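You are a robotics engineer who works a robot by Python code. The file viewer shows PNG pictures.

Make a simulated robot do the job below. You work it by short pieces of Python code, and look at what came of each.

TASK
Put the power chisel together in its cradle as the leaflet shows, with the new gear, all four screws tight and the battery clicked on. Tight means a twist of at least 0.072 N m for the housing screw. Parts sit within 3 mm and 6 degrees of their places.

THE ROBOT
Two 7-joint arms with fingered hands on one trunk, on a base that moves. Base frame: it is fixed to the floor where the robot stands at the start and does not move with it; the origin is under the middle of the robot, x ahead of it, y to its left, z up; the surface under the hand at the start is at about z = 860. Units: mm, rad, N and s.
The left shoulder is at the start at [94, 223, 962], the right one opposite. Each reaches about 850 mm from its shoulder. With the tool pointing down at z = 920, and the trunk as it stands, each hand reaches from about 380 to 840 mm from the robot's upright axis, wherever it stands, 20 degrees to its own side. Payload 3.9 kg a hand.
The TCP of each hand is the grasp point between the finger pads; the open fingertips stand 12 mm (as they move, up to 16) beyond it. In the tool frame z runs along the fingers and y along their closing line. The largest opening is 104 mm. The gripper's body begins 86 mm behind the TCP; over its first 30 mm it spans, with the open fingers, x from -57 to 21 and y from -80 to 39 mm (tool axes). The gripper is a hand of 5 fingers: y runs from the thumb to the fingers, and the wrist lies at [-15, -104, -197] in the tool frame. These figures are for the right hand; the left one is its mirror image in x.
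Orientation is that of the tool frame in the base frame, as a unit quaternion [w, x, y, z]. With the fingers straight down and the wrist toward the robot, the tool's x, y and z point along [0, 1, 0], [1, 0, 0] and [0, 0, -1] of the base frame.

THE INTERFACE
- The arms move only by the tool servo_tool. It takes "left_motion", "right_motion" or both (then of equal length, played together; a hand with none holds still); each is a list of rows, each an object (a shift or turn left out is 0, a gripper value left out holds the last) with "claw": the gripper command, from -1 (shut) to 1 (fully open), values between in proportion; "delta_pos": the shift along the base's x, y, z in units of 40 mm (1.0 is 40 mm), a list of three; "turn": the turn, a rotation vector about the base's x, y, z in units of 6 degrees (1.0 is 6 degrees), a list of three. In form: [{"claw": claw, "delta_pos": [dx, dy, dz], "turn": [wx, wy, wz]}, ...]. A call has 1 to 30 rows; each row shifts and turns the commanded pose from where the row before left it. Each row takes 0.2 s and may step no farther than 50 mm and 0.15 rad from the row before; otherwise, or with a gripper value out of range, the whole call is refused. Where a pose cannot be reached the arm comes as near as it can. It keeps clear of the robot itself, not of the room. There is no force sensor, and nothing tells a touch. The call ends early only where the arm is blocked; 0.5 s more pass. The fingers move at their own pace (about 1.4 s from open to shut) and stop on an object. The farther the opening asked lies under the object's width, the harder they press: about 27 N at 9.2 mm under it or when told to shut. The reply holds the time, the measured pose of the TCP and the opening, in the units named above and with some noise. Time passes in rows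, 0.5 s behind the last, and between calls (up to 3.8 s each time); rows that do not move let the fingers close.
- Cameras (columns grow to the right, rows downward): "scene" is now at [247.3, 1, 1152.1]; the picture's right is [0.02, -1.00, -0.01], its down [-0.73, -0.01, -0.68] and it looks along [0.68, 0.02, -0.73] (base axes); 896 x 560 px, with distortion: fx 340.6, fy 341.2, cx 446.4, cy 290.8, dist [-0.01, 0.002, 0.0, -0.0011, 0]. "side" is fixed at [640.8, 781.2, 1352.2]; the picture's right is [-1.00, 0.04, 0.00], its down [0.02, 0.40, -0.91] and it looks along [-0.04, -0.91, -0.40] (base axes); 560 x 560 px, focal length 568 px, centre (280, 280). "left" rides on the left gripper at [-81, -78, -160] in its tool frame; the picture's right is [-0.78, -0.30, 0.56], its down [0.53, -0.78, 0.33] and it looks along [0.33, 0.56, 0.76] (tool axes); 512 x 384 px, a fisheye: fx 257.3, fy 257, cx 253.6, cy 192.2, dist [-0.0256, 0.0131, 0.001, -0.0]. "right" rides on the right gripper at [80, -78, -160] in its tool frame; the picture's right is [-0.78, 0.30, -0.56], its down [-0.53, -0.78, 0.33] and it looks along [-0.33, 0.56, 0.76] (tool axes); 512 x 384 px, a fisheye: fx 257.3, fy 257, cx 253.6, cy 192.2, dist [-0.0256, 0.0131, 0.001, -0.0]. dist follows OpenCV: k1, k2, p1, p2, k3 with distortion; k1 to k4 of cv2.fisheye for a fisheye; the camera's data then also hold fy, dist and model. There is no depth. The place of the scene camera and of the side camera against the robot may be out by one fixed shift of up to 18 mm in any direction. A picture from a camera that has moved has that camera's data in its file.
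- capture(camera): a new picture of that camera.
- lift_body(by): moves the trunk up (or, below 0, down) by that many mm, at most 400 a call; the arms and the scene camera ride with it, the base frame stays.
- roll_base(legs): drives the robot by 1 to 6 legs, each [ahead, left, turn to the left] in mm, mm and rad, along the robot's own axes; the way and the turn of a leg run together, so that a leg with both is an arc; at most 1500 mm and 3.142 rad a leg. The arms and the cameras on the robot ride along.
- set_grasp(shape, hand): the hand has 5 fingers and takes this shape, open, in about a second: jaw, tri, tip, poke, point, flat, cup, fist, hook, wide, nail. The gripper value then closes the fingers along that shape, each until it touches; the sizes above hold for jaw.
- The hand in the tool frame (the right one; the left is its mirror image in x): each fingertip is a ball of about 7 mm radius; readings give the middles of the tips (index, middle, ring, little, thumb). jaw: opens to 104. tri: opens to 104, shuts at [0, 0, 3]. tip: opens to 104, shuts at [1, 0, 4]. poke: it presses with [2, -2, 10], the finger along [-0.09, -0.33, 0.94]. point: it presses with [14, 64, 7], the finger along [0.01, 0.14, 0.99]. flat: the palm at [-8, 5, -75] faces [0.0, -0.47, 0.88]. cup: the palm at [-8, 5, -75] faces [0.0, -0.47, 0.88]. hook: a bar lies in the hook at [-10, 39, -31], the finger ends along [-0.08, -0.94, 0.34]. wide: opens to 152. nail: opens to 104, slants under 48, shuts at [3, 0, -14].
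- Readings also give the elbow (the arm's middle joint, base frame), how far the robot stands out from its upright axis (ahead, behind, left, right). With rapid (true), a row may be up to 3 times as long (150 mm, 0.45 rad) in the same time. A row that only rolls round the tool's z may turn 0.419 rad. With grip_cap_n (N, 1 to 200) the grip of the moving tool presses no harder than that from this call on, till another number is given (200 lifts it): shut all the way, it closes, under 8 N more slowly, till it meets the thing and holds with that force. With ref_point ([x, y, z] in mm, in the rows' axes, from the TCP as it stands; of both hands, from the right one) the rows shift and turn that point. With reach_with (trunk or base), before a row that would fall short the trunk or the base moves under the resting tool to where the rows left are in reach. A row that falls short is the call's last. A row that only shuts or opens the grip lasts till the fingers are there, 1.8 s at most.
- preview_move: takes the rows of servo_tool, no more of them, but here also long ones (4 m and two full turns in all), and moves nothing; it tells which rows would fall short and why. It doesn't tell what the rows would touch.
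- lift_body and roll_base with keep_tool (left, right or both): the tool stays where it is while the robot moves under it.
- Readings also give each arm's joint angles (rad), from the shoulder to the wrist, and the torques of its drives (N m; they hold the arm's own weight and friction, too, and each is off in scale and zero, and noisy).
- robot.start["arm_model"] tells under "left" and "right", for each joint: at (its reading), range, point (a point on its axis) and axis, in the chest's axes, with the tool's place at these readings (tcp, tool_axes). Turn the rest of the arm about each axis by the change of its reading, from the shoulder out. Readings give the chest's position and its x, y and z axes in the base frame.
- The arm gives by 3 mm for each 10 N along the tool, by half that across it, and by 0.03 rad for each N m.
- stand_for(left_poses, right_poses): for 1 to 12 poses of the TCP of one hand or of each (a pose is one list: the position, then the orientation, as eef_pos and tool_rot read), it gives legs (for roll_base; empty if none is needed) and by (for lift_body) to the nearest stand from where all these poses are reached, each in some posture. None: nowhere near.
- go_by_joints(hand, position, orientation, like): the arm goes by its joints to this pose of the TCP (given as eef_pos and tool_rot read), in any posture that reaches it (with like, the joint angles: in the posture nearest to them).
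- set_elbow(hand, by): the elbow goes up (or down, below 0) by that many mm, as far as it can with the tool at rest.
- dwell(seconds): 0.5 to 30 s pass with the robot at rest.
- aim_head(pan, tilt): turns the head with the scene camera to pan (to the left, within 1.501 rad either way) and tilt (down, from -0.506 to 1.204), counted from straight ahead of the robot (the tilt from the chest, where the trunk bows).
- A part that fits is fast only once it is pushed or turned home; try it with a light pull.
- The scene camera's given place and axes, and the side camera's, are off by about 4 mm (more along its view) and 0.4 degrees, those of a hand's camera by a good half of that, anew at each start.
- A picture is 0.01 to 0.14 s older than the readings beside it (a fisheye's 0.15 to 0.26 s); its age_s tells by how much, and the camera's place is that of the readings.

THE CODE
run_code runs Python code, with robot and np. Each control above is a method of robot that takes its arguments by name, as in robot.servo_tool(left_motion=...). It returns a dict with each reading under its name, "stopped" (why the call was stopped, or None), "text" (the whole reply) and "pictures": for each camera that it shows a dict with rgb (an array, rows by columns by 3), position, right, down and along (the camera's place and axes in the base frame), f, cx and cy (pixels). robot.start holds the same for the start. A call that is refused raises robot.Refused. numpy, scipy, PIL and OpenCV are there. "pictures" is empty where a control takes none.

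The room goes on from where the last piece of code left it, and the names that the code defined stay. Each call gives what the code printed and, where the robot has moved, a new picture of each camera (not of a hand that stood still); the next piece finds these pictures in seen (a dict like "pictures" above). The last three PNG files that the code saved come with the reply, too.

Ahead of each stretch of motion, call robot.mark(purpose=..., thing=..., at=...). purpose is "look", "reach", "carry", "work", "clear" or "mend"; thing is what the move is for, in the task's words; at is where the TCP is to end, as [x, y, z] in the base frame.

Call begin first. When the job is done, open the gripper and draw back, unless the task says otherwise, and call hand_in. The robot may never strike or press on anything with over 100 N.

Request:
begin()

```text
The code runs in /workdir/runs/start0.
time: 0.0
left_eef_pos: [493.0, 111.2, 1113.5]
left_tool_rot: [-0.001, 0.707, 0.707, -0.001]
left_opening: 103.7
left_shape: jaw
left_fingertips: [[-5.4, 57.5, 2.8], [11.2, 58.9, 3.7], [27.6, 59.7, -0.2], [43.1, 56.5, -18.9], [0.2, -58.9, 1.5]]
left_joint angles: [2.403, 0.483, -1.077, 1.607, 1.478, -2.012, 1.079]
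left_joint torques: [14.2, -0.24, 4.78, -3.17, -0.58, 0.4, -0.12]
left_elbow: [345.4, 360.0, 1119.6]
right_eef_pos: [438.7, -326.8, 1092.1]
right_tool_rot: [0.0, 0.707, 0.707, 0.0]
right_opening: 103.5
right_shape: jaw
right_fingertips: [[5.9, 58.8, 2.6], [-11.0, 59.2, 3.8], [-28.3, 58.5, -0.2], [-42.9, 57.5, -19.0], [-0.1, -58.8, 2.3]]
right_joint angles: [2.402, 1.082, -1.028, 1.799, -1.524, 2.012, -2.428]
right_joint torques: [10.97, -3.23, 4.07, -1.18, -0.18, -0.7, -0.01]
right_elbow: [237.9, -501.9, 1058.5]
trunk travel left (down, up): [-100.0, 291.0]
robot x, y, heading: [2.2, -2.5, 0.001]
stands out: [570.0, 446.0, 436.0, 581.0]
chest position: [57.4, -2.1, 972.2]
chest axes: [[0.9547, 0.0003, -0.2977], [0.0, 1.0, 0.001], [0.2977, -0.001, 0.9547]]
head pan, tilt: [0.019, 0.517]
at 0 s; pictures: scene, right, left, side
```

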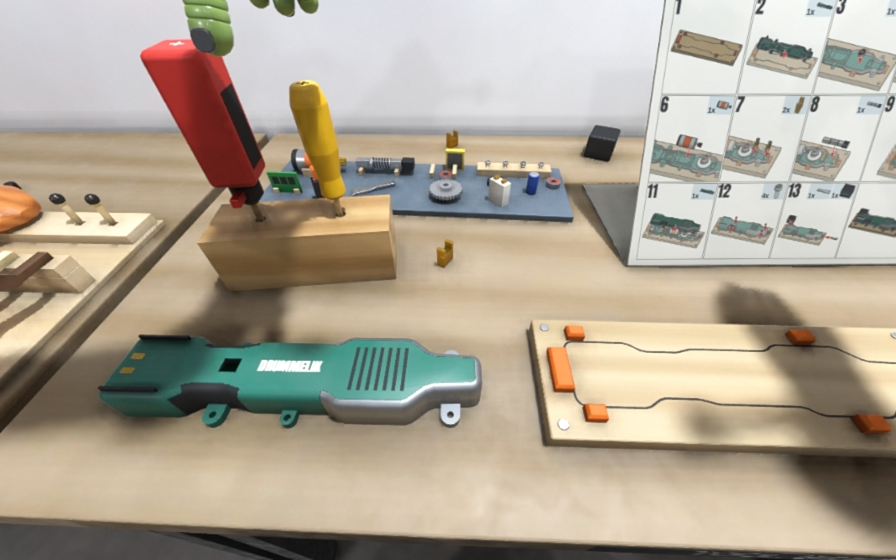

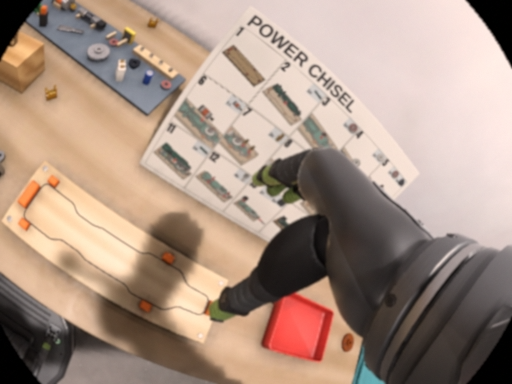

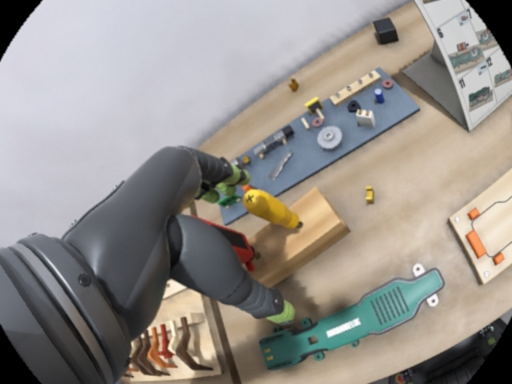

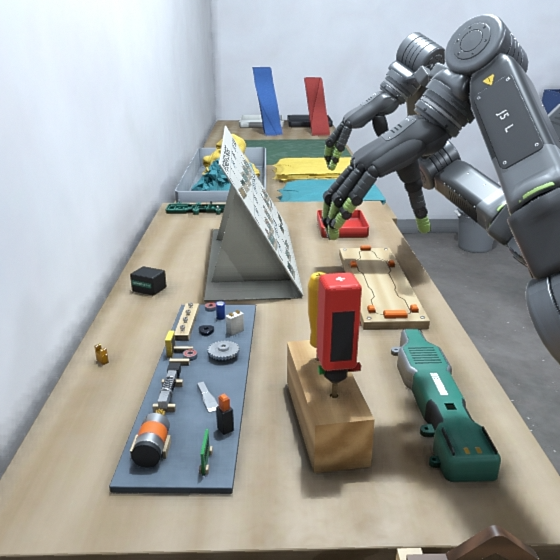

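```python
import os
print(os.getcwd(), os.listdir('.'))
print(robot.start.keys())
for k,v in robot.start.items():
    if k not in ('pictures','text'): print(k, v)
for c,p in robot.start['pictures'].items():
    print(c, {k:v for k,v in p.items() if k!='rgb'})
print([m for m in dir(robot) if not m.startswith('_')])
```

```text
/workdir/runs/start0 ['now.json', '.link', '.new', '.mark', '.shown', 'printed.txt', 'pics']
dict_keys(['stopped', 'text', 'time', 'left_eef_pos', 'left_tool_rot', 'left_opening', 'left_shape', 'left_fingertips', 'left_joint angles', 'left_joint torques', 'left_elbow', 'right_eef_pos', 'right_tool_rot', 'right_opening', 'right_shape', 'right_fingertips', 'right_joint angles', 'right_joint torques', 'right_elbow', 'trunk travel left (down, up)', 'robot x, y, heading', 'stands out', 'chest position', 'chest axes', 'head pan, tilt', 'pictures', 'arm_model'])
stopped None
time 0.0
left_eef_pos [493.0, 111.2, 1113.5]
left_tool_rot [-0.001, 0.707, 0.707, -0.001]
left_opening 103.7
left_shape jaw
left_fingertips [[-5.4, 57.5, 2.8], [11.2, 58.9, 3.7], [27.6, 59.7, -0.2], [43.1, 56.5, -18.9], [0.2, -58.9, 1.5]]
left_joint angles [2.403, 0.483, -1.077, 1.607, 1.478, -2.012, 1.079]
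left_joint torques [14.2, -0.24, 4.78, -3.17, -0.58, 0.4, -0.12]
left_elbow [345.4, 360.0, 1119.6]
right_eef_pos [438.7, -326.8, 1092.1]
right_tool_rot [0.0, 0.707, 0.707, 0.0]
right_opening 103.5
right_shape jaw
right_fingertips [[5.9, 58.8, 2.6], [-11.0, 59.2, 3.8], [-28.3, 58.5, -0.2], [-42.9, 57.5, -19.0], [-0.1, -58.8, 2.3]]
right_joint angles [2.402, 1.082, -1.028, 1.799, -1.524, 2.012, -2.428]
right_joint torques [10.97, -3.23, 4.07, -1.18, -0.18, -0.7, -0.01]
right_elbow [237.9, -501.9, 1058.5]
trunk travel left (down, up) [-100.0, 291.0]
robot x, y, heading [2.2, -2.5, 0.001]
stands out [570.0, 446.0, 436.0, 581.0]
chest position [57.4, -2.1, 972.2]
chest axes [[0.9547, 0.0003, -0.2977], [0.0, 1.0, 0.001], [0.2977, -0.001, 0.9547]]
head pan, tilt [0.019, 0.517]
arm_model {'left': {'at': [2.40367, 0.48346, -1.07757, 1.60797, 1.47777, -2.01219, 1.07896], 'range': [[-1.15192, 2.96706], [-0.40143, 2.56563], [-2.56563, 2.56563], [0.03491, 2.51327], [-2.86234, 2.86234], [-2.00713, 2.00713], [-3.00197, 3.00197]], 'point': [[37.6, 154.5, 0.0], [37.6, 224.0, -0.1], [96.0, 269.7, 64.4], [230.8, 360.9, 227.3], [233.0, 292.5, 298.6], [212.8, 128.9, 421.4], [257.5, 128.8, 389.4]], 'axis': [[-0.0003, -1.0, 0.001], [-0.7415, 0.0009, 0.671], [-0.5942, -0.4653, -0.6561], [0.8007, -0.4198, -0.4274], [0.0986, 0.796, -0.5972], [-0.514, -0.4731, -0.7155], [-0.8125, 0.0012, 0.5829]], 'slides': [False, False, False, False, False, False, False], 'tcp': [371.3, 113.6, 264.3], 'tool_axes': [[0.0004, 1.0, -0.0015], [0.9545, 0.0001, 0.2981], [0.2981, -0.0015, -0.9545]]}, 'right': {'at': [2.40105, 1.08141, -1.02748, 1.79996, -1.5235, 2.01219, -2.42775], 'range': [[-1.15192, 2.96706], [-0.40143, 2.56563], [-2.56563, 2.56563], [0.03491, 2.51327], [-2.86234, 2.86234], [-2.00713, 2.00713], [-3.00197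, 3.00197]], 'point': [[37.5, -152.6, 0.3], [37.5, -222.1, 0.3], [68.6, -308.8, 34.6], [143.6, -503.1, 132.7], [155.2, -461.0, 221.3], [165.7, -339.1, 386.6], [210.4, -339.2, 354.5]], 'axis': [[-0.0003, -1.0, 0.001], [0.7397, -0.0009, -0.6729], [0.3161, -0.8824, 0.3486], [-0.9403, -0.2426, 0.2386], [0.0509, 0.5931, 0.8035], [-0.3806, 0.7554, -0.5334], [0.8131, -0.0014, -0.5821]], 'slides': [False, False, False, False, False, False, False], 'tcp': [324.4, -324.4, 229.6], 'tool_axes': [[0.0008, 1.0, -0.0014], [0.9542, -0.0003, 0.299], [0.299, -0.0015, -0.9542]]}}
scene {'position': array([2.4730e+02, 1.0000e+00, 1.1521e+03]), 'right': array([ 0.0189, -0.9998, -0.0069]), 'down': array([-0.7304, -0.0091, -0.6829]), 'along': array([ 0.6827,  0.018 , -0.7304]), 'f': 340.6, 'cx': 446.4, 'cy': 290.8, 'fy': 341.2, 'dist': array([-0.01  ,  0.002 ,  0.    , -0.0011,  0.    ]), 'model': 'radial', 'age_s': 0.046}
right {'position': array([ 359.4, -247.1, 1253. ]), 'right': array([ 0.2953, -0.7765,  0.5567]), 'down': array([-0.7781, -0.5336, -0.3313]), 'along': array([ 0.5543, -0.3353, -0.7617]), 'f': 257.3, 'cx': 253.6, 'cy': 192.2, 'fy': 257.0, 'dist': array([-0.0256,  0.0131,  0.001 , -0.    ]), 'model': 'fisheye', 'age_s': 0.165}
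left {'position': array([ 415.6,   29.8, 1273.8]), 'right': array([-0.2964, -0.7755, -0.5575]), 'down': array([-0.7779,  0.5346, -0.3302]), 'along': array([ 0.5541,  0.3358, -0.7618]), 'f': 257.3, 'cx': 253.6, 'cy': 192.2, 'fy': 257.0, 'dist': array([-0.0256,  0.0131,  0.001 , -0.    ]), 'model': 'fisheye', 'age_s': 0.181}
side {'position': array([ 640.8,  781.2, 1352.2]), 'right': array([-0.9991,  0.0419,  0.    ]), 'down': array([ 0.0169,  0.404 , -0.9146]), 'along': array([-0.0383, -0.9138, -0.4044]), 'f': 567.6, 'cx': 280.0, 'cy': 280.0, 'age_s': 0.086}
['Refused', 'start']
at 0 s; pictures: none, as the robot has not moved
```

```python
from PIL import Image
import cv2
def save(p,name,box=None,s=1):
    im=Image.fromarray(p['rgb'] if isinstance(p,dict) else p)
    if box: im=im.crop(box)
    if s!=1: im=im.resize((int(im.width*s),int(im.height*s)),Image.LANCZOS)
    im.save(name)
P0=robot.start['pictures']
robot.mark(purpose="look",thing="leaflet",at=[438.7,-326.8,1092.1])
r=robot.aim_head(pan=-0.6,tilt=0.1)
print(r['text'])
```

```text
time: 1.4
left_eef_pos: [493.1, 111.1, 1113.5]
left_tool_rot: [-0.002, 0.707, 0.707, -0.001]
left_opening: 103.7
left_shape: jaw
left_fingertips: [[-5.4, 57.5, 2.8], [11.2, 58.9, 3.7], [27.6, 59.7, -0.2], [43.1, 56.5, -18.9], [0.2, -58.9, 1.5]]
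left_joint angles: [2.403, 0.482, -1.079, 1.606, 1.478, -2.012, 1.079]
left_joint torques: [14.6, 0.15, 4.6, -2.72, -0.58, 0.38, -0.11]
left_elbow: [345.3, 360.5, 1122.7]
right_eef_pos: [438.8, -327.0, 1091.7]
right_tool_rot: [-0.001, 0.707, 0.707, 0.0]
right_opening: 103.5
right_shape: jaw
right_fingertips: [[5.9, 58.8, 2.6], [-11.0, 59.2, 3.8], [-28.3, 58.5, -0.2], [-42.9, 57.5, -19.0], [-0.1, -58.8, 2.3]]
right_joint angles: [2.4, 1.082, -1.028, 1.799, -1.524, 2.012, -2.428]
right_joint torques: [11.17, -3.27, 3.93, -0.89, -0.21, -0.66, -0.03]
right_elbow: [233.1, -503.5, 1056.4]
trunk travel left (down, up): [-100.0, 291.0]
robot x, y, heading: [2.2, -2.5, 0.001]
stands out: [570.0, 446.0, 436.0, 581.0]
chest position: [57.4, -2.1, 972.2]
chest axes: [[0.9547, 0.0003, -0.2977], [0.0, 1.0, 0.001], [0.2977, -0.001, 0.9547]]
head pan, tilt: [-0.602, 0.098]
at 1 s; pictures: scene, side
```

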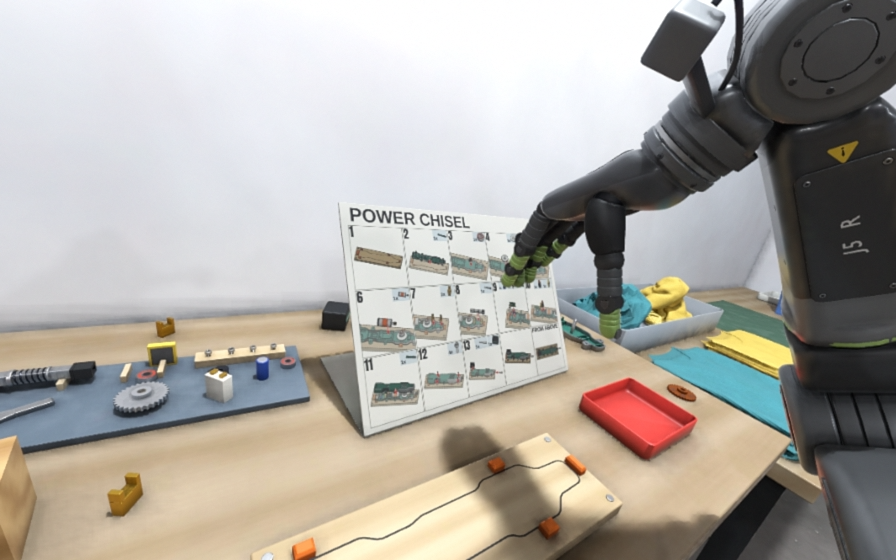

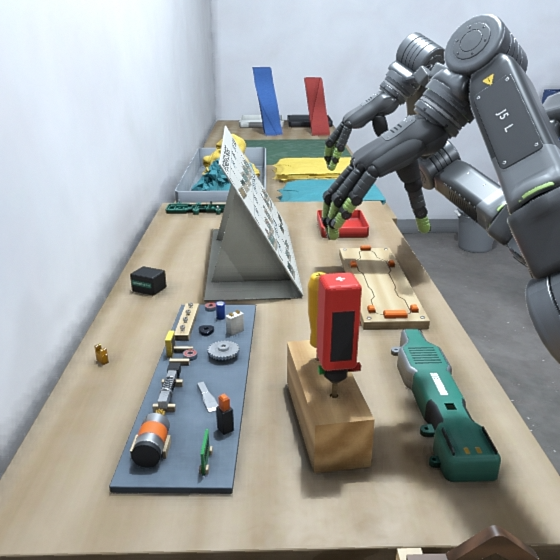

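```python
def cap(c,n=1):
    ps=[]
    for i in range(n):
        r=robot.capture(camera=c)
        ps.append(r['pictures'][c])
    p=dict(ps[-1]); 
    if n>1:
        p['rgb']=np.clip(np.mean([q['rgb'].astype(float) for q in ps],0)+.5,0,255).astype(np.uint8)
    return p
S1=cap('scene',4)
save(S1,'a.png',(330,190,590,450),4)
save(P0['scene'],'b.png',(630,0,896,270),4)
save(P0['scene'],'c.png',(250,110,630,290),4)
```

```text
at 1 s; pictures: a.png, b.png, c.png
```

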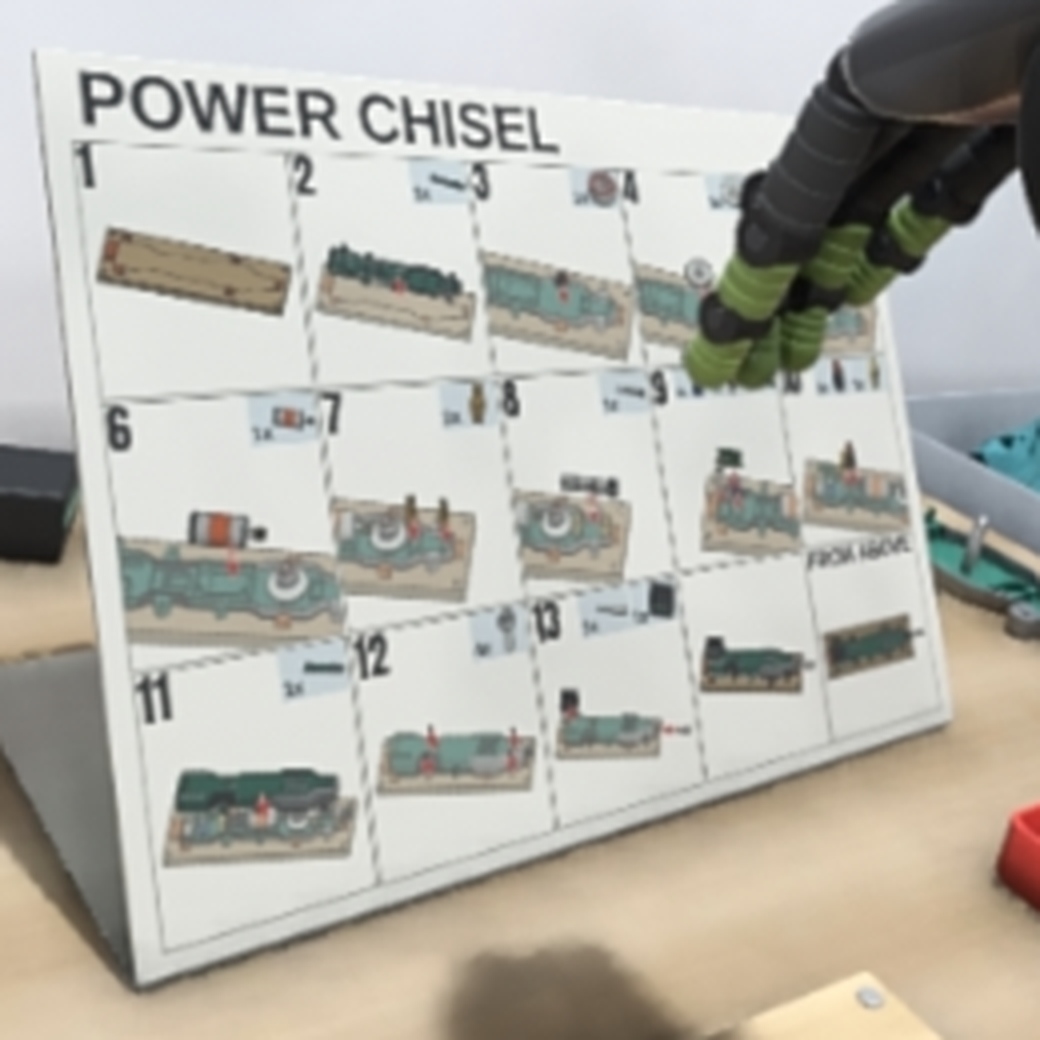

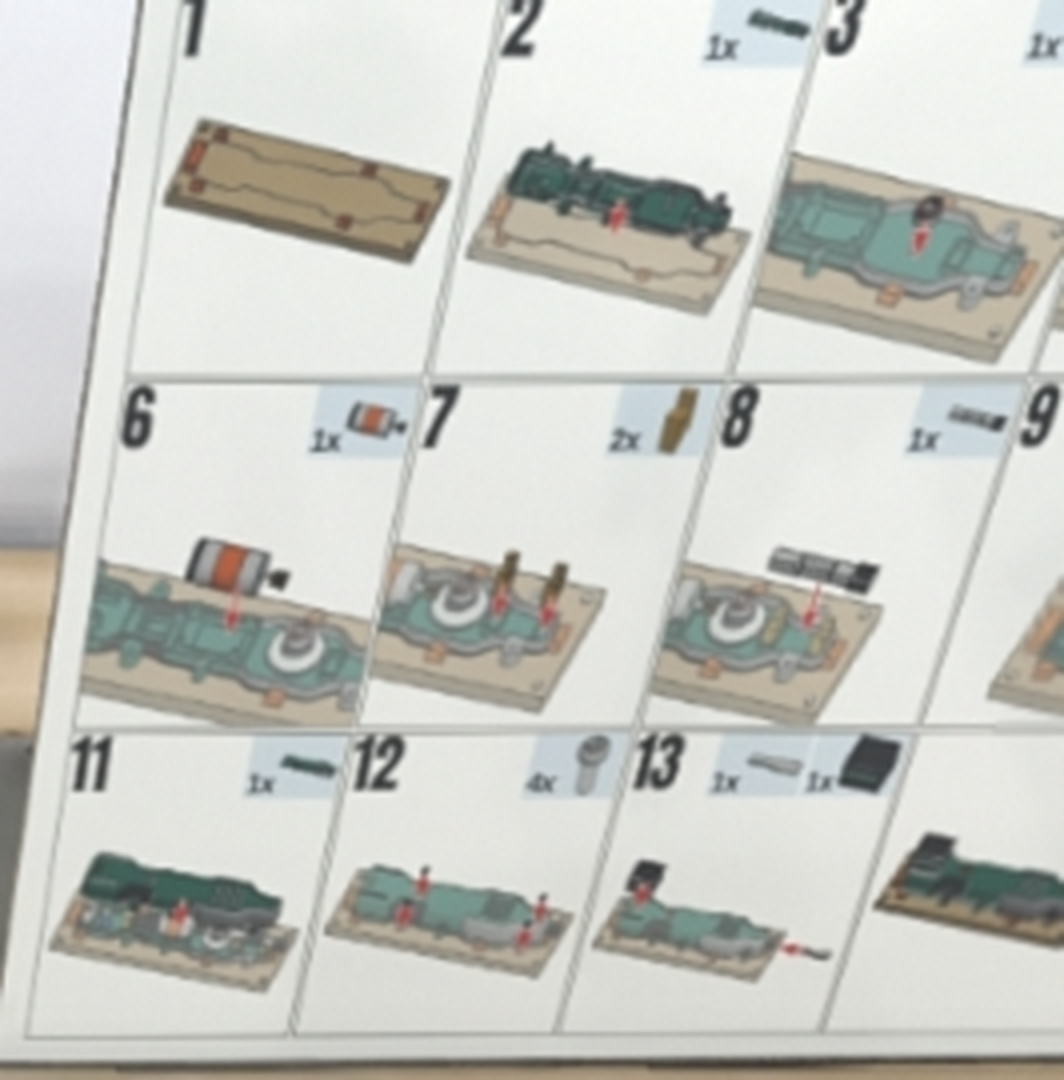

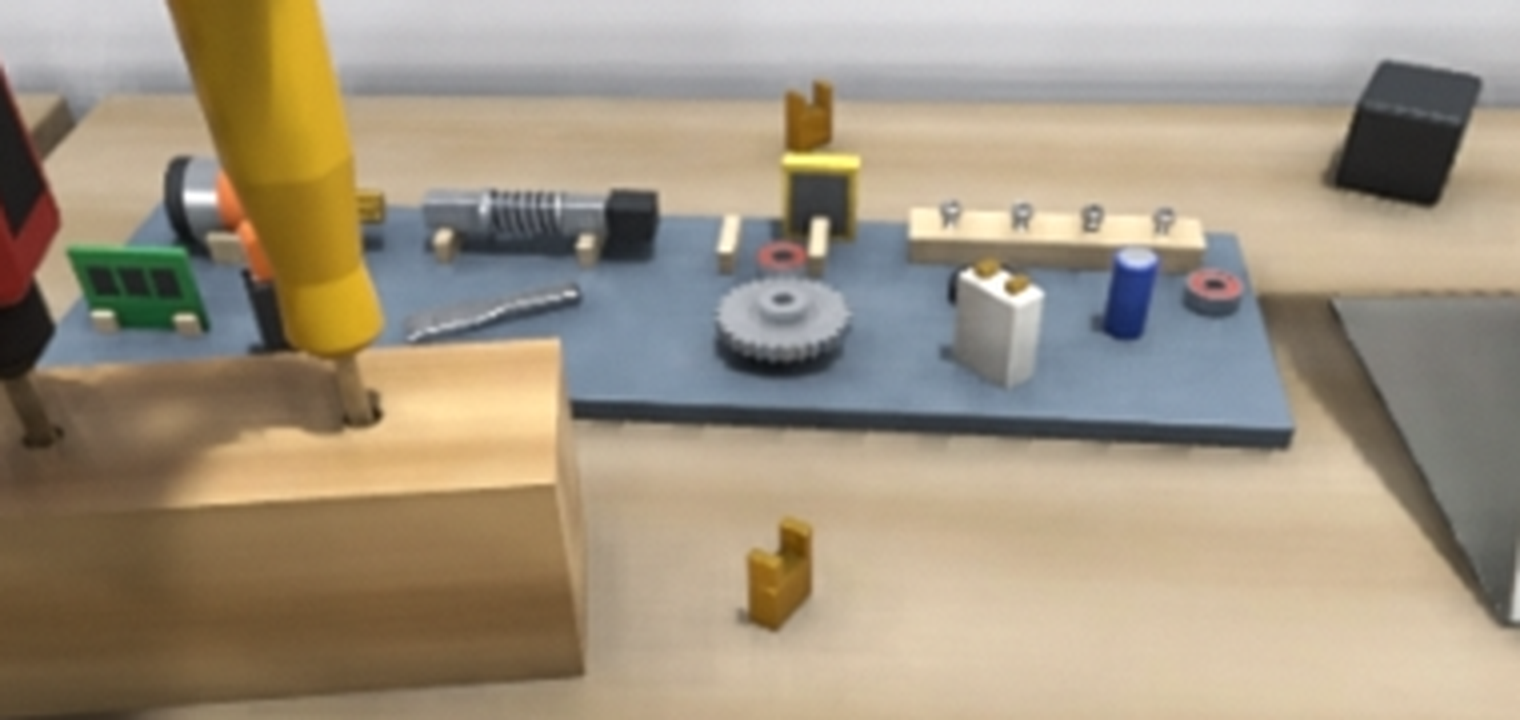

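```python
open('lib.py','w').write('''
import numpy as np, cv2
from PIL import Image, ImageDraw
from scipy.spatial.transform import Rotation as Rot
def Rc(p): return np.array([p['right'],p['down'],p['along']],float)
def proj(p,X):
    X=np.asarray(X,float); sh=X.shape[:-1]
    c=(X.reshape(-1,3)-p['position'])@Rc(p).T
    fx=p['f']; fy=p.get('fy',fx); m=p.get('model')
    if m=='fisheye':
        r=np.hypot(c[:,0],c[:,1])+1e-9; th=np.arctan2(r,c[:,2]); k=p['dist']
        td=th*(1+k[0]*th**2+k[1]*th**4+k[2]*th**6+k[3]*th**8)
        x=td*c[:,0]/r; y=td*c[:,1]/r
    else:
        z=np.where(c[:,2]>1e-3,c[:,2],1e-3)
        x=c[:,0]/z; y=c[:,1]/z
        if m=='radial':
            k1,k2,p1,p2,k3=p['dist']; r2=np.minimum(x*x+y*y,10); g=1+k1*r2+k2*r2**2+k3*r2**3
            x,y=x*g+2*p1*x*y+p2*(r2+2*x*x), y*g+p1*(r2+2*y*y)+2*p2*x*y
    return np.stack([fx*x+p['cx'],fy*y+p['cy']],-1).reshape(sh+(2,))
def ray(p,uv):
    fx=p['f']; fy=p.get('fy',fx); m=p.get('model')
    x=(uv[0]-p['cx'])/fx; y=(uv[1]-p['cy'])/fy
    if m=='fisheye':
        td=np.hypot(x,y)+1e-12; th=td; k=p['dist']
        for i in range(20): th=td/(1+k[0]*th**2+k[1]*th**4+k[2]*th**6+k[3]*th**8)
        d=np.array([np.sin(th)*x/td,np.sin(th)*y/td,np.cos(th)])
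    else:
        x0,y0=x,y
        if m=='radial':
            k1,k2,p1,p2,k3=p['dist']
            for i in range(20):
                r2=x*x+y*y; g=1+k1*r2+k2*r2**2+k3*r2**3
                x,y=(x0-2*p1*x*y-p2*(r2+2*x*x))/g,(y0-p1*(r2+2*y*y)-2*p2*x*y)/g
        d=np.array([x,y,1.]); d/=np.linalg.norm(d)
    d=d@Rc(p); return d/np.linalg.norm(d)
def onz(p,uv,z):
    d=ray(p,uv); return p['position']+d*(z-p['position'][2])/d[2]
def onplane(p,uv,o,n):
    d=ray(p,uv); n=np.array(n,float); return p['position']+d*((np.array(o)-p['position'])@n)/(d@n)
def tri(*obs):
    A=np.zeros((3,3)); b=np.zeros(3)
    for p,uv in obs:
        d=ray(p,uv); M=np.eye(3)-np.outer(d,d); A+=M; b+=M@p['position']
    X=np.linalg.solve(A,b)
    return X.round(1),[np.round(proj(p,X)-uv,1).tolist() for p,uv in obs]
def samp(p,X):
    uv=proj(p,X).astype(np.float32)
    return cv2.remap(p['rgb'],uv[...,0],uv[...,1],cv2.INTER_CUBIC)
def ortho(p,xr,yr,z,s=3,grid=20,name=None):
    # up = +x, left = +y
    xs=xr[1]-np.arange(int((xr[1]-xr[0])*s))/s; ys=yr[1]-np.arange(int((yr[1]-yr[0])*s))/s
    X,Y=np.meshgrid(xs,ys,indexing='ij')
    im=Image.fromarray(samp(p,np.stack([X,Y,np.full_like(X,z)],-1)))
    if grid:
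        d=ImageDraw.Draw(im)
        gx=np.arange(np.ceil(xr[0]/grid)*grid,xr[1]+.01,grid); gy=np.arange(np.ceil(yr[0]/grid)*grid,yr[1]+.01,grid)
        for x in gx:
            v=(xr[1]-x)*s; d.text((2,v-5),'%d'%x,fill=(255,0,0))
            for y in gy:
                u=(yr[1]-y)*s; d.line([u-2,v,u+2,v],fill=(255,0,255)); d.line([u,v-2,u,v+2],fill=(255,0,255))
        for y in gy: d.text(((yr[1]-y)*s-10,2),'%d'%y,fill=(255,0,0))
    if name: im.save(name)
    return im
def zoom(p,box,s,name=None,step=10,pts=None,lines=None,gam=1.0):
    rgb=p['rgb']
    if gam!=1: rgb=(255*(rgb/255.)**gam).astype(np.uint8)
    box=[int(round(b)) for b in box]
    im=Image.fromarray(rgb).crop(box); im=im.resize((int(im.width*s),int(im.height*s)),Image.BICUBIC)
    d=ImageDraw.Draw(im)
    f=lambda uv:((uv[0]-box[0]+.5)*s,(uv[1]-box[1]+.5)*s)
    if step:
        for u in range(int(np.ceil(box[0]/step))*step,box[2],step):
            x=f((u,0))[0]; d.line([x,0,x,6],fill=(255,0,0)); d.text((x-8,7),str(u),fill=(255,0,0))
        for v in range(int(np.ceil(box[1]/step))*step,box[3],step):
            y=f((0,v))[1]; d.line([0,y,6,y],fill=(255,0,0)); d.text((8,y-5),str(v),fill=(255,0,0))
    if pts is not None:
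        for X in pts:
            x,y=f(proj(p,X)); d.line([x-4,y,x+4,y],fill=(255,0,255)); d.line([x,y-4,x,y+4],fill=(255,0,255))
    if lines is not None:
        for L in lines:
            d.line([f(q) for q in proj(p,np.array(L))],fill=(255,0,255))
    if name: im.save(name)
    return im
def hcat(ims,name=None):
    W=sum(i.width for i in ims)+4*(len(ims)-1); H=max(i.height for i in ims); o=Image.new('RGB',(W,H)); x=0
    for i in ims: o.paste(i,(x,0)); x+=i.width+4
    if name: o.save(name)
    return o
def vcat(ims,name=None):
    H=sum(i.height for i in ims)+4*(len(ims)-1); W=max(i.width for i in ims); o=Image.new('RGB',(W,H)); y=0
    for i in ims: o.paste(i,(0,y)); y+=i.height+4
    if name: o.save(name)
    return o
def q2R(q): return Rot.from_quat([q[1],q[2],q[3],q[0]]).as_matrix()
def R2q(R):
    q=Rot.from_matrix(R).as_quat(); return [float(q[3]),float(q[0]),float(q[1]),float(q[2])]
''')
exec(open('lib.py').read())
np.set_printoptions(suppress=True,precision=2,linewidth=160)
ortho(P0['scene'],(260,960),(-500,420),860,s=1.3,grid=50,name='a.png')
ortho(P0['side'],(260,960),(-900,420),860,s=1.1,grid=50,name='b.png')
ortho(P0['right'],(260,960),(-900,420),860,s=1.1,grid=50,name='c.png')
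for uv in [(363,436),(567,371)]: print(onz(S1,uv,860))
print(tri((S1,(338,202)),(P0['right'],(250,7))), tri((S1,(363,436)),(P0['right'],(141,163))))
```

```text
[ 566.33 -212.25  860.  ]
[ 571.27 -641.5   860.  ]
(array([ 691.3, -203.9, 1130.7]), [[2.0, 3.8], [0.7, -3.6]]) (array([ 559.3, -209. ,  867.5]), [[0.0, -0.0], [-0.0, -0.0]])
at 1 s; pictures: a.png, b.png, c.png
```

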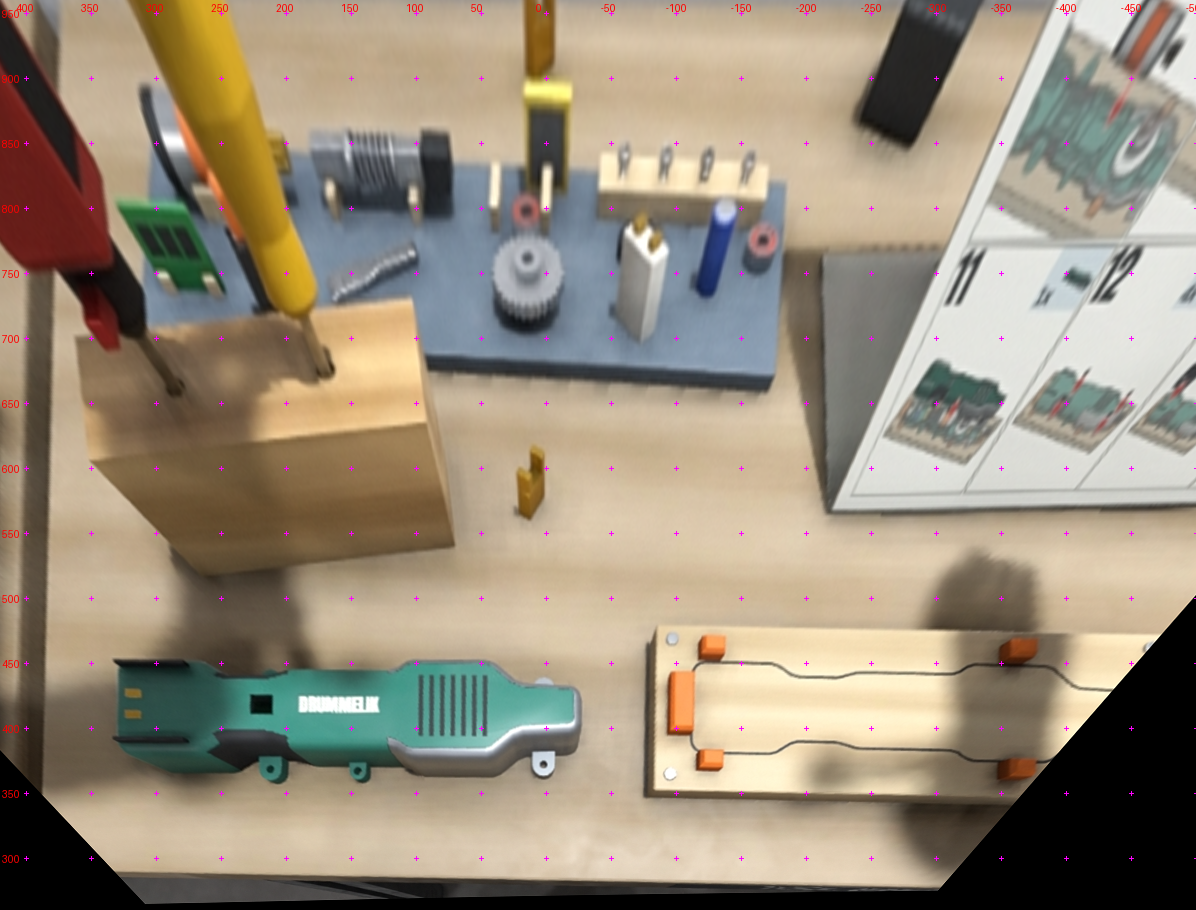

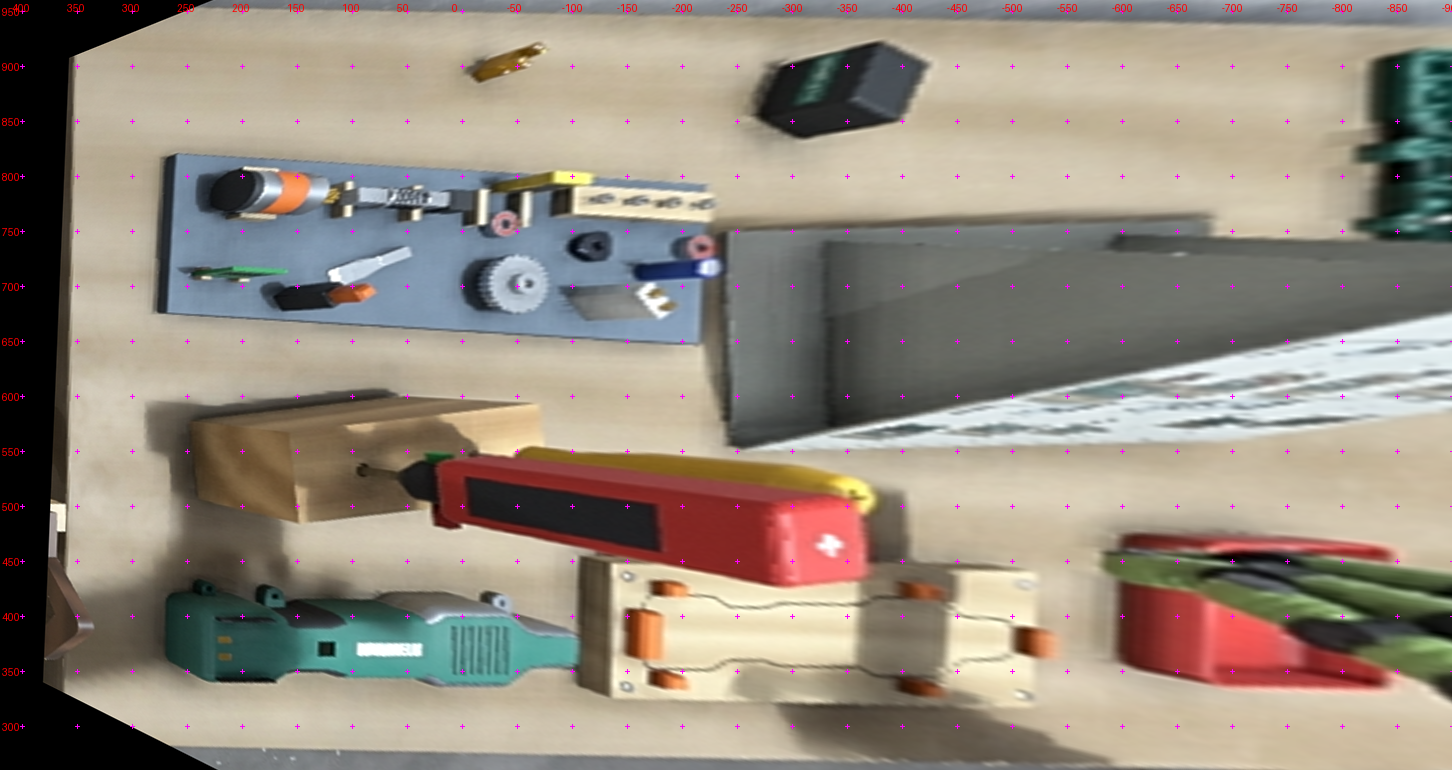

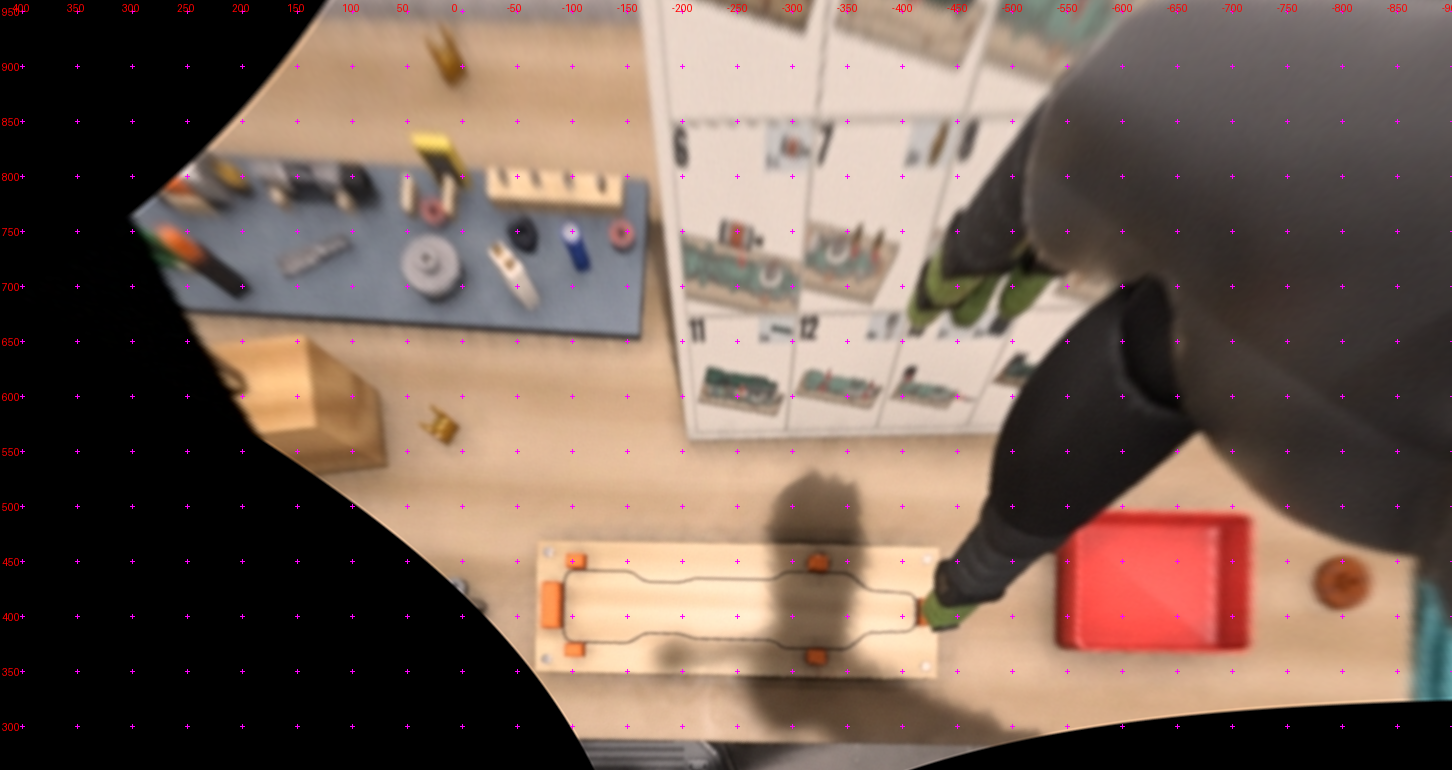

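```python
SD0=cap('side',6); L0=cap('left',6); R0=cap('right',6)
zoom(P0['scene'],(130,20,410,300),4,'a.png',step=20)
zoom(SD0,(90,250,400,500),4,'b.png',step=20)
zoom(L0,(190,50,430,300),4,'c.png',step=20)
```

```text
at 1 s; pictures: a.png, b.png, c.png
```

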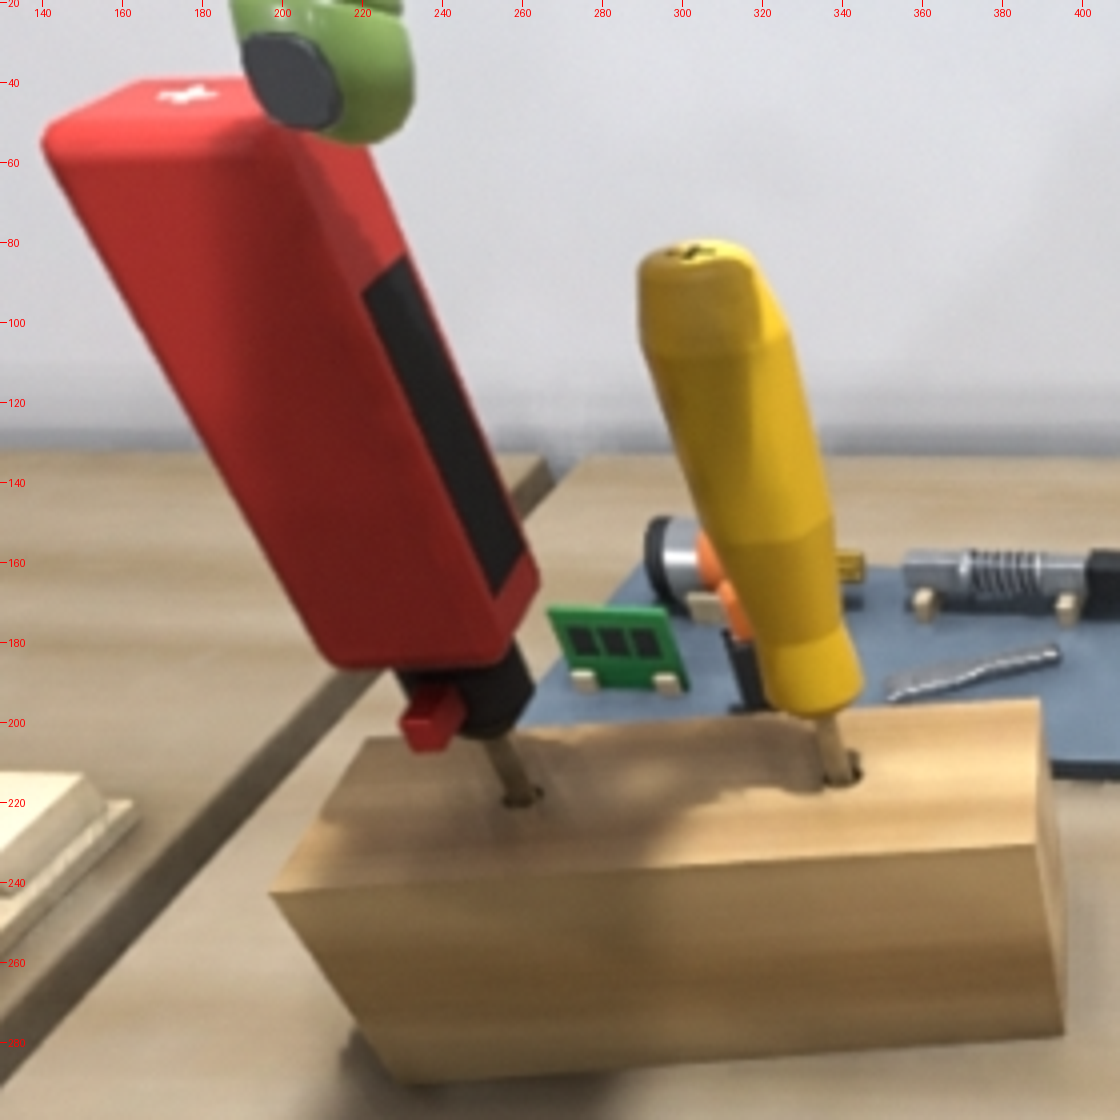

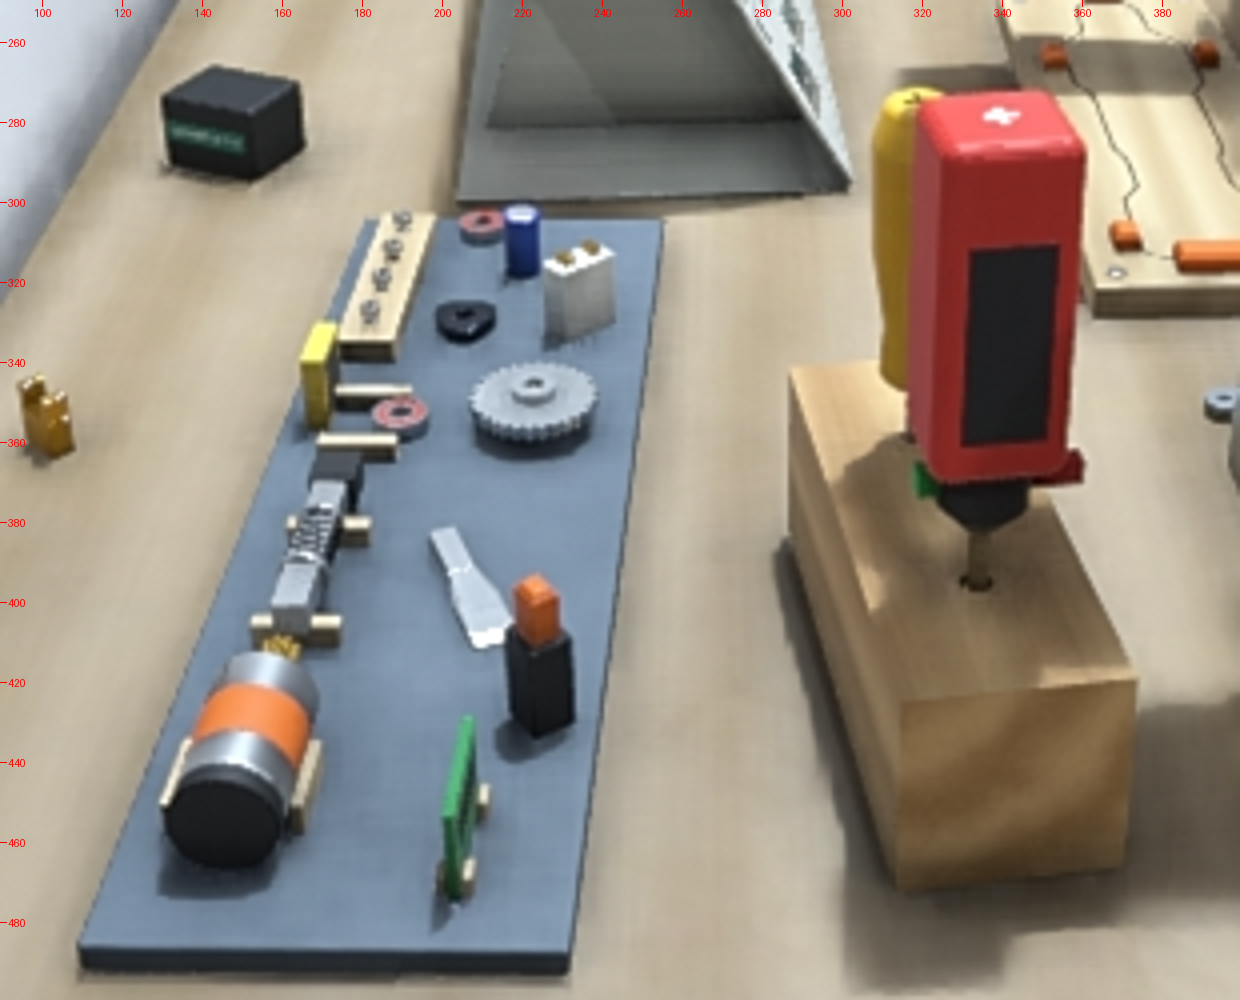

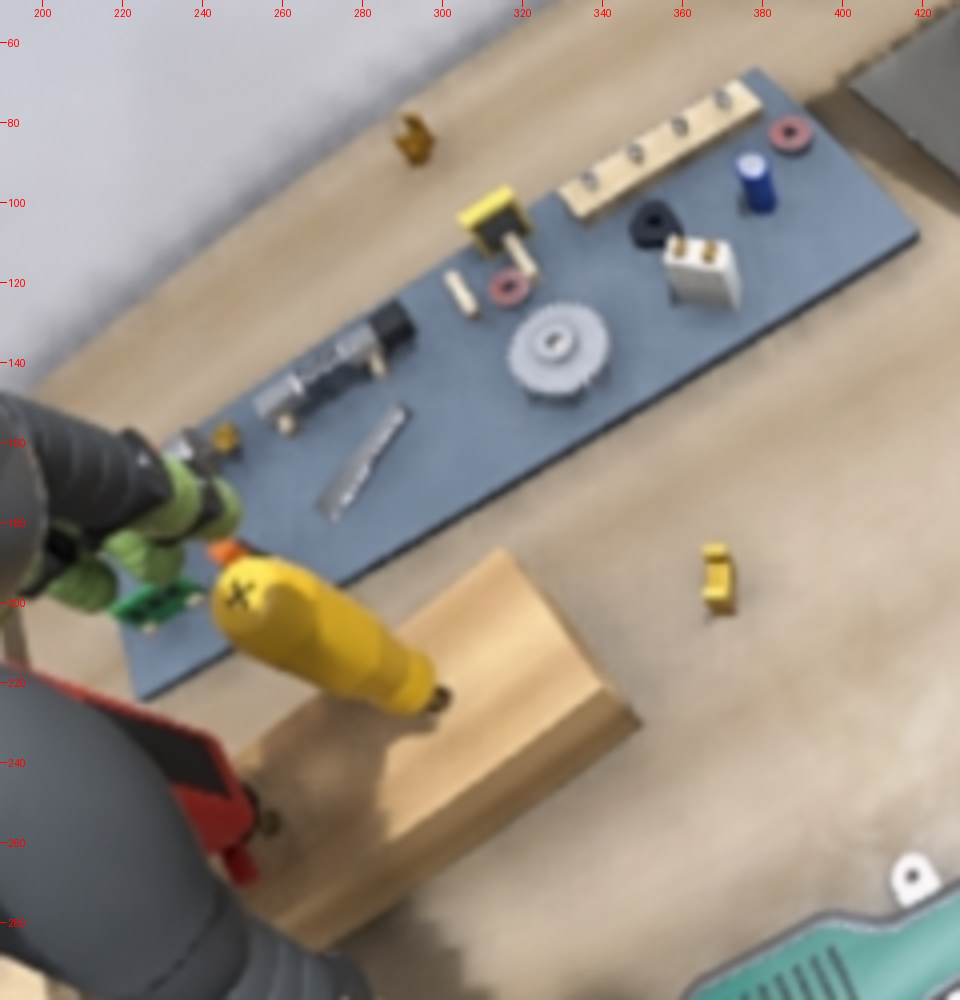

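```python
zoom(R0,(0,200,260,384),4,'a.png',step=20,gam=0.6)
zoom(L0,(300,240,512,384),4,'b.png',step=20,gam=0.6)
zoom(SD0,(300,60,560,400),3,'c.png',step=20,gam=0.8)
```

```text
at 1 s; pictures: a.png, b.png, c.png
```

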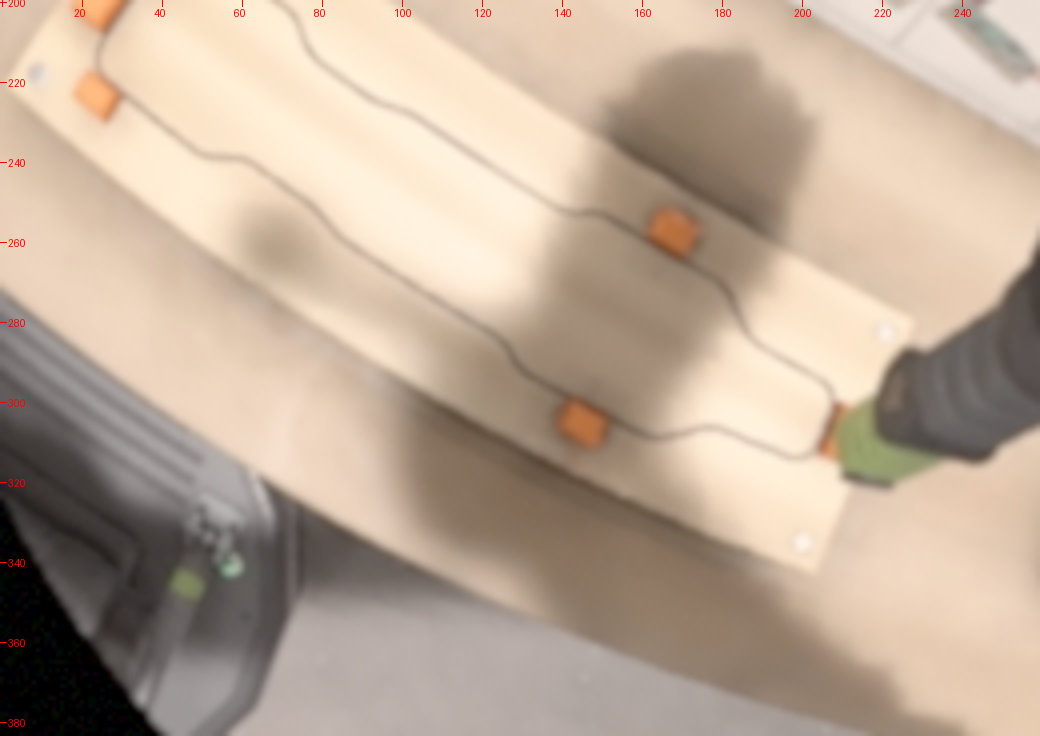

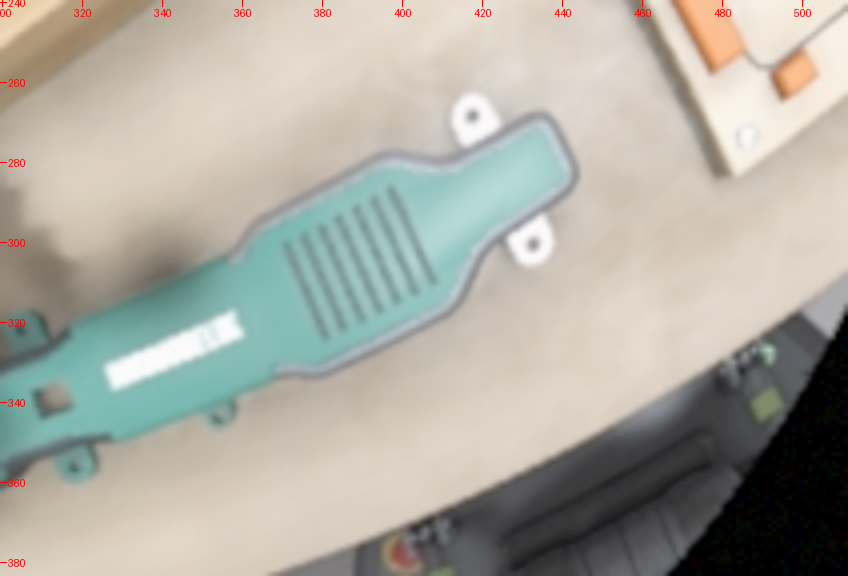

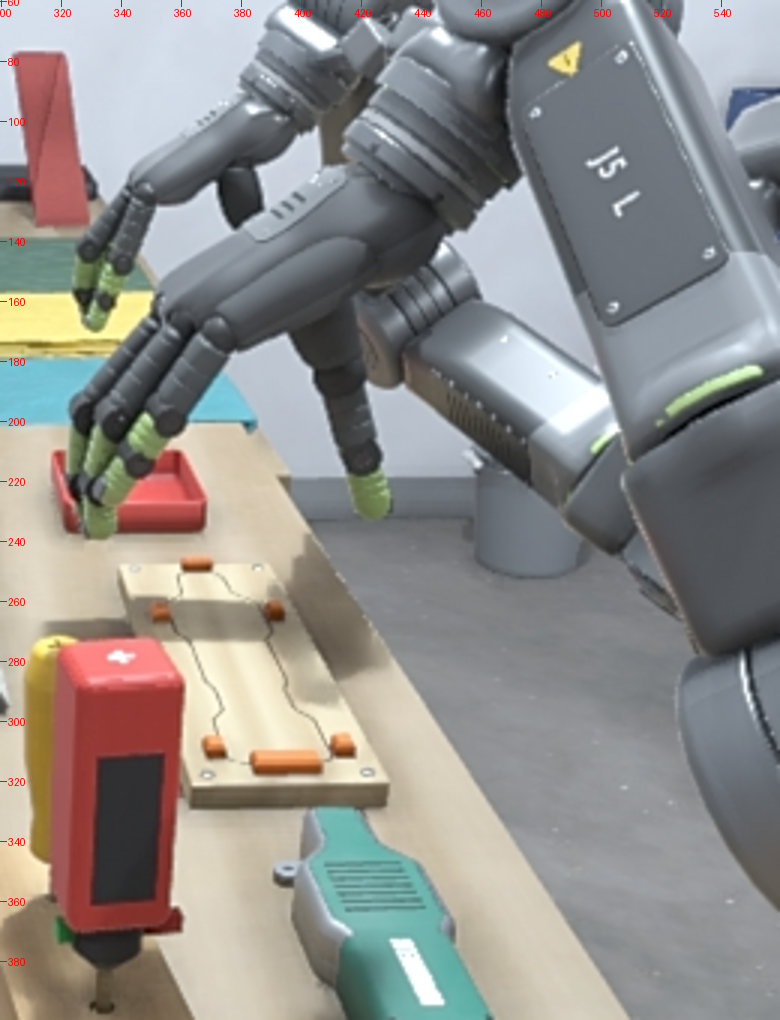

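```python
robot.mark(purpose="look",thing="leaflet",at=[439,-777,1092])
r=robot.roll_base(legs=[[0,-450,0]])
r=robot.aim_head(pan=0.0,tilt=0.5)
print(r['text'])
S2=cap('scene',6); L2=cap('left',6); R2=cap('right',6)
zoom(S2,(250,0,650,290),3.5,'a.png',step=20)
```

```text
time: 5.7
left_eef_pos: [494.1, -326.7, 1113.6]
left_tool_rot: [-0.002, 0.705, 0.709, 0.0]
left_opening: 103.7
left_shape: jaw
left_fingertips: [[-5.4, 57.5, 2.8], [11.2, 58.9, 3.7], [27.6, 59.7, -0.2], [43.1, 56.5, -18.9], [0.2, -58.9, 1.5]]
left_joint angles: [2.403, 0.483, -1.079, 1.606, 1.478, -2.012, 1.077]
left_joint torques: [14.13, -1.04, 4.92, -2.88, -0.58, 0.41, -0.2]
left_elbow: [346.0, -79.0, 1120.9]
right_eef_pos: [442.9, -765.0, 1092.1]
right_tool_rot: [-0.001, 0.705, 0.709, 0.0]
right_opening: 103.5
right_shape: jaw
right_fingertips: [[5.9, 58.8, 2.6], [-11.0, 59.2, 3.8], [-28.3, 58.5, -0.2], [-42.9, 57.5, -19.0], [-0.1, -58.8, 2.3]]
right_joint angles: [2.4, 1.082, -1.028, 1.799, -1.524, 2.011, -2.428]
right_joint torques: [10.89, -3.18, 3.79, -0.8, -0.18, -0.69, -0.04]
right_elbow: [241.4, -943.6, 1056.3]
trunk travel left (down, up): [-100.0, 291.0]
robot x, y, heading: [2.7, -441.5, 0.005]
stands out: [570.0, 446.0, 436.0, 581.0]
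chest position: [60.2, -442.6, 972.2]
chest axes: [[0.9546, 0.0069, -0.2977], [-0.0069, 1.0, 0.001], [0.2977, 0.0011, 0.9547]]
head pan, tilt: [-0.002, 0.501]
at 6 s; pictures: scene, right, left, side, a.png
```

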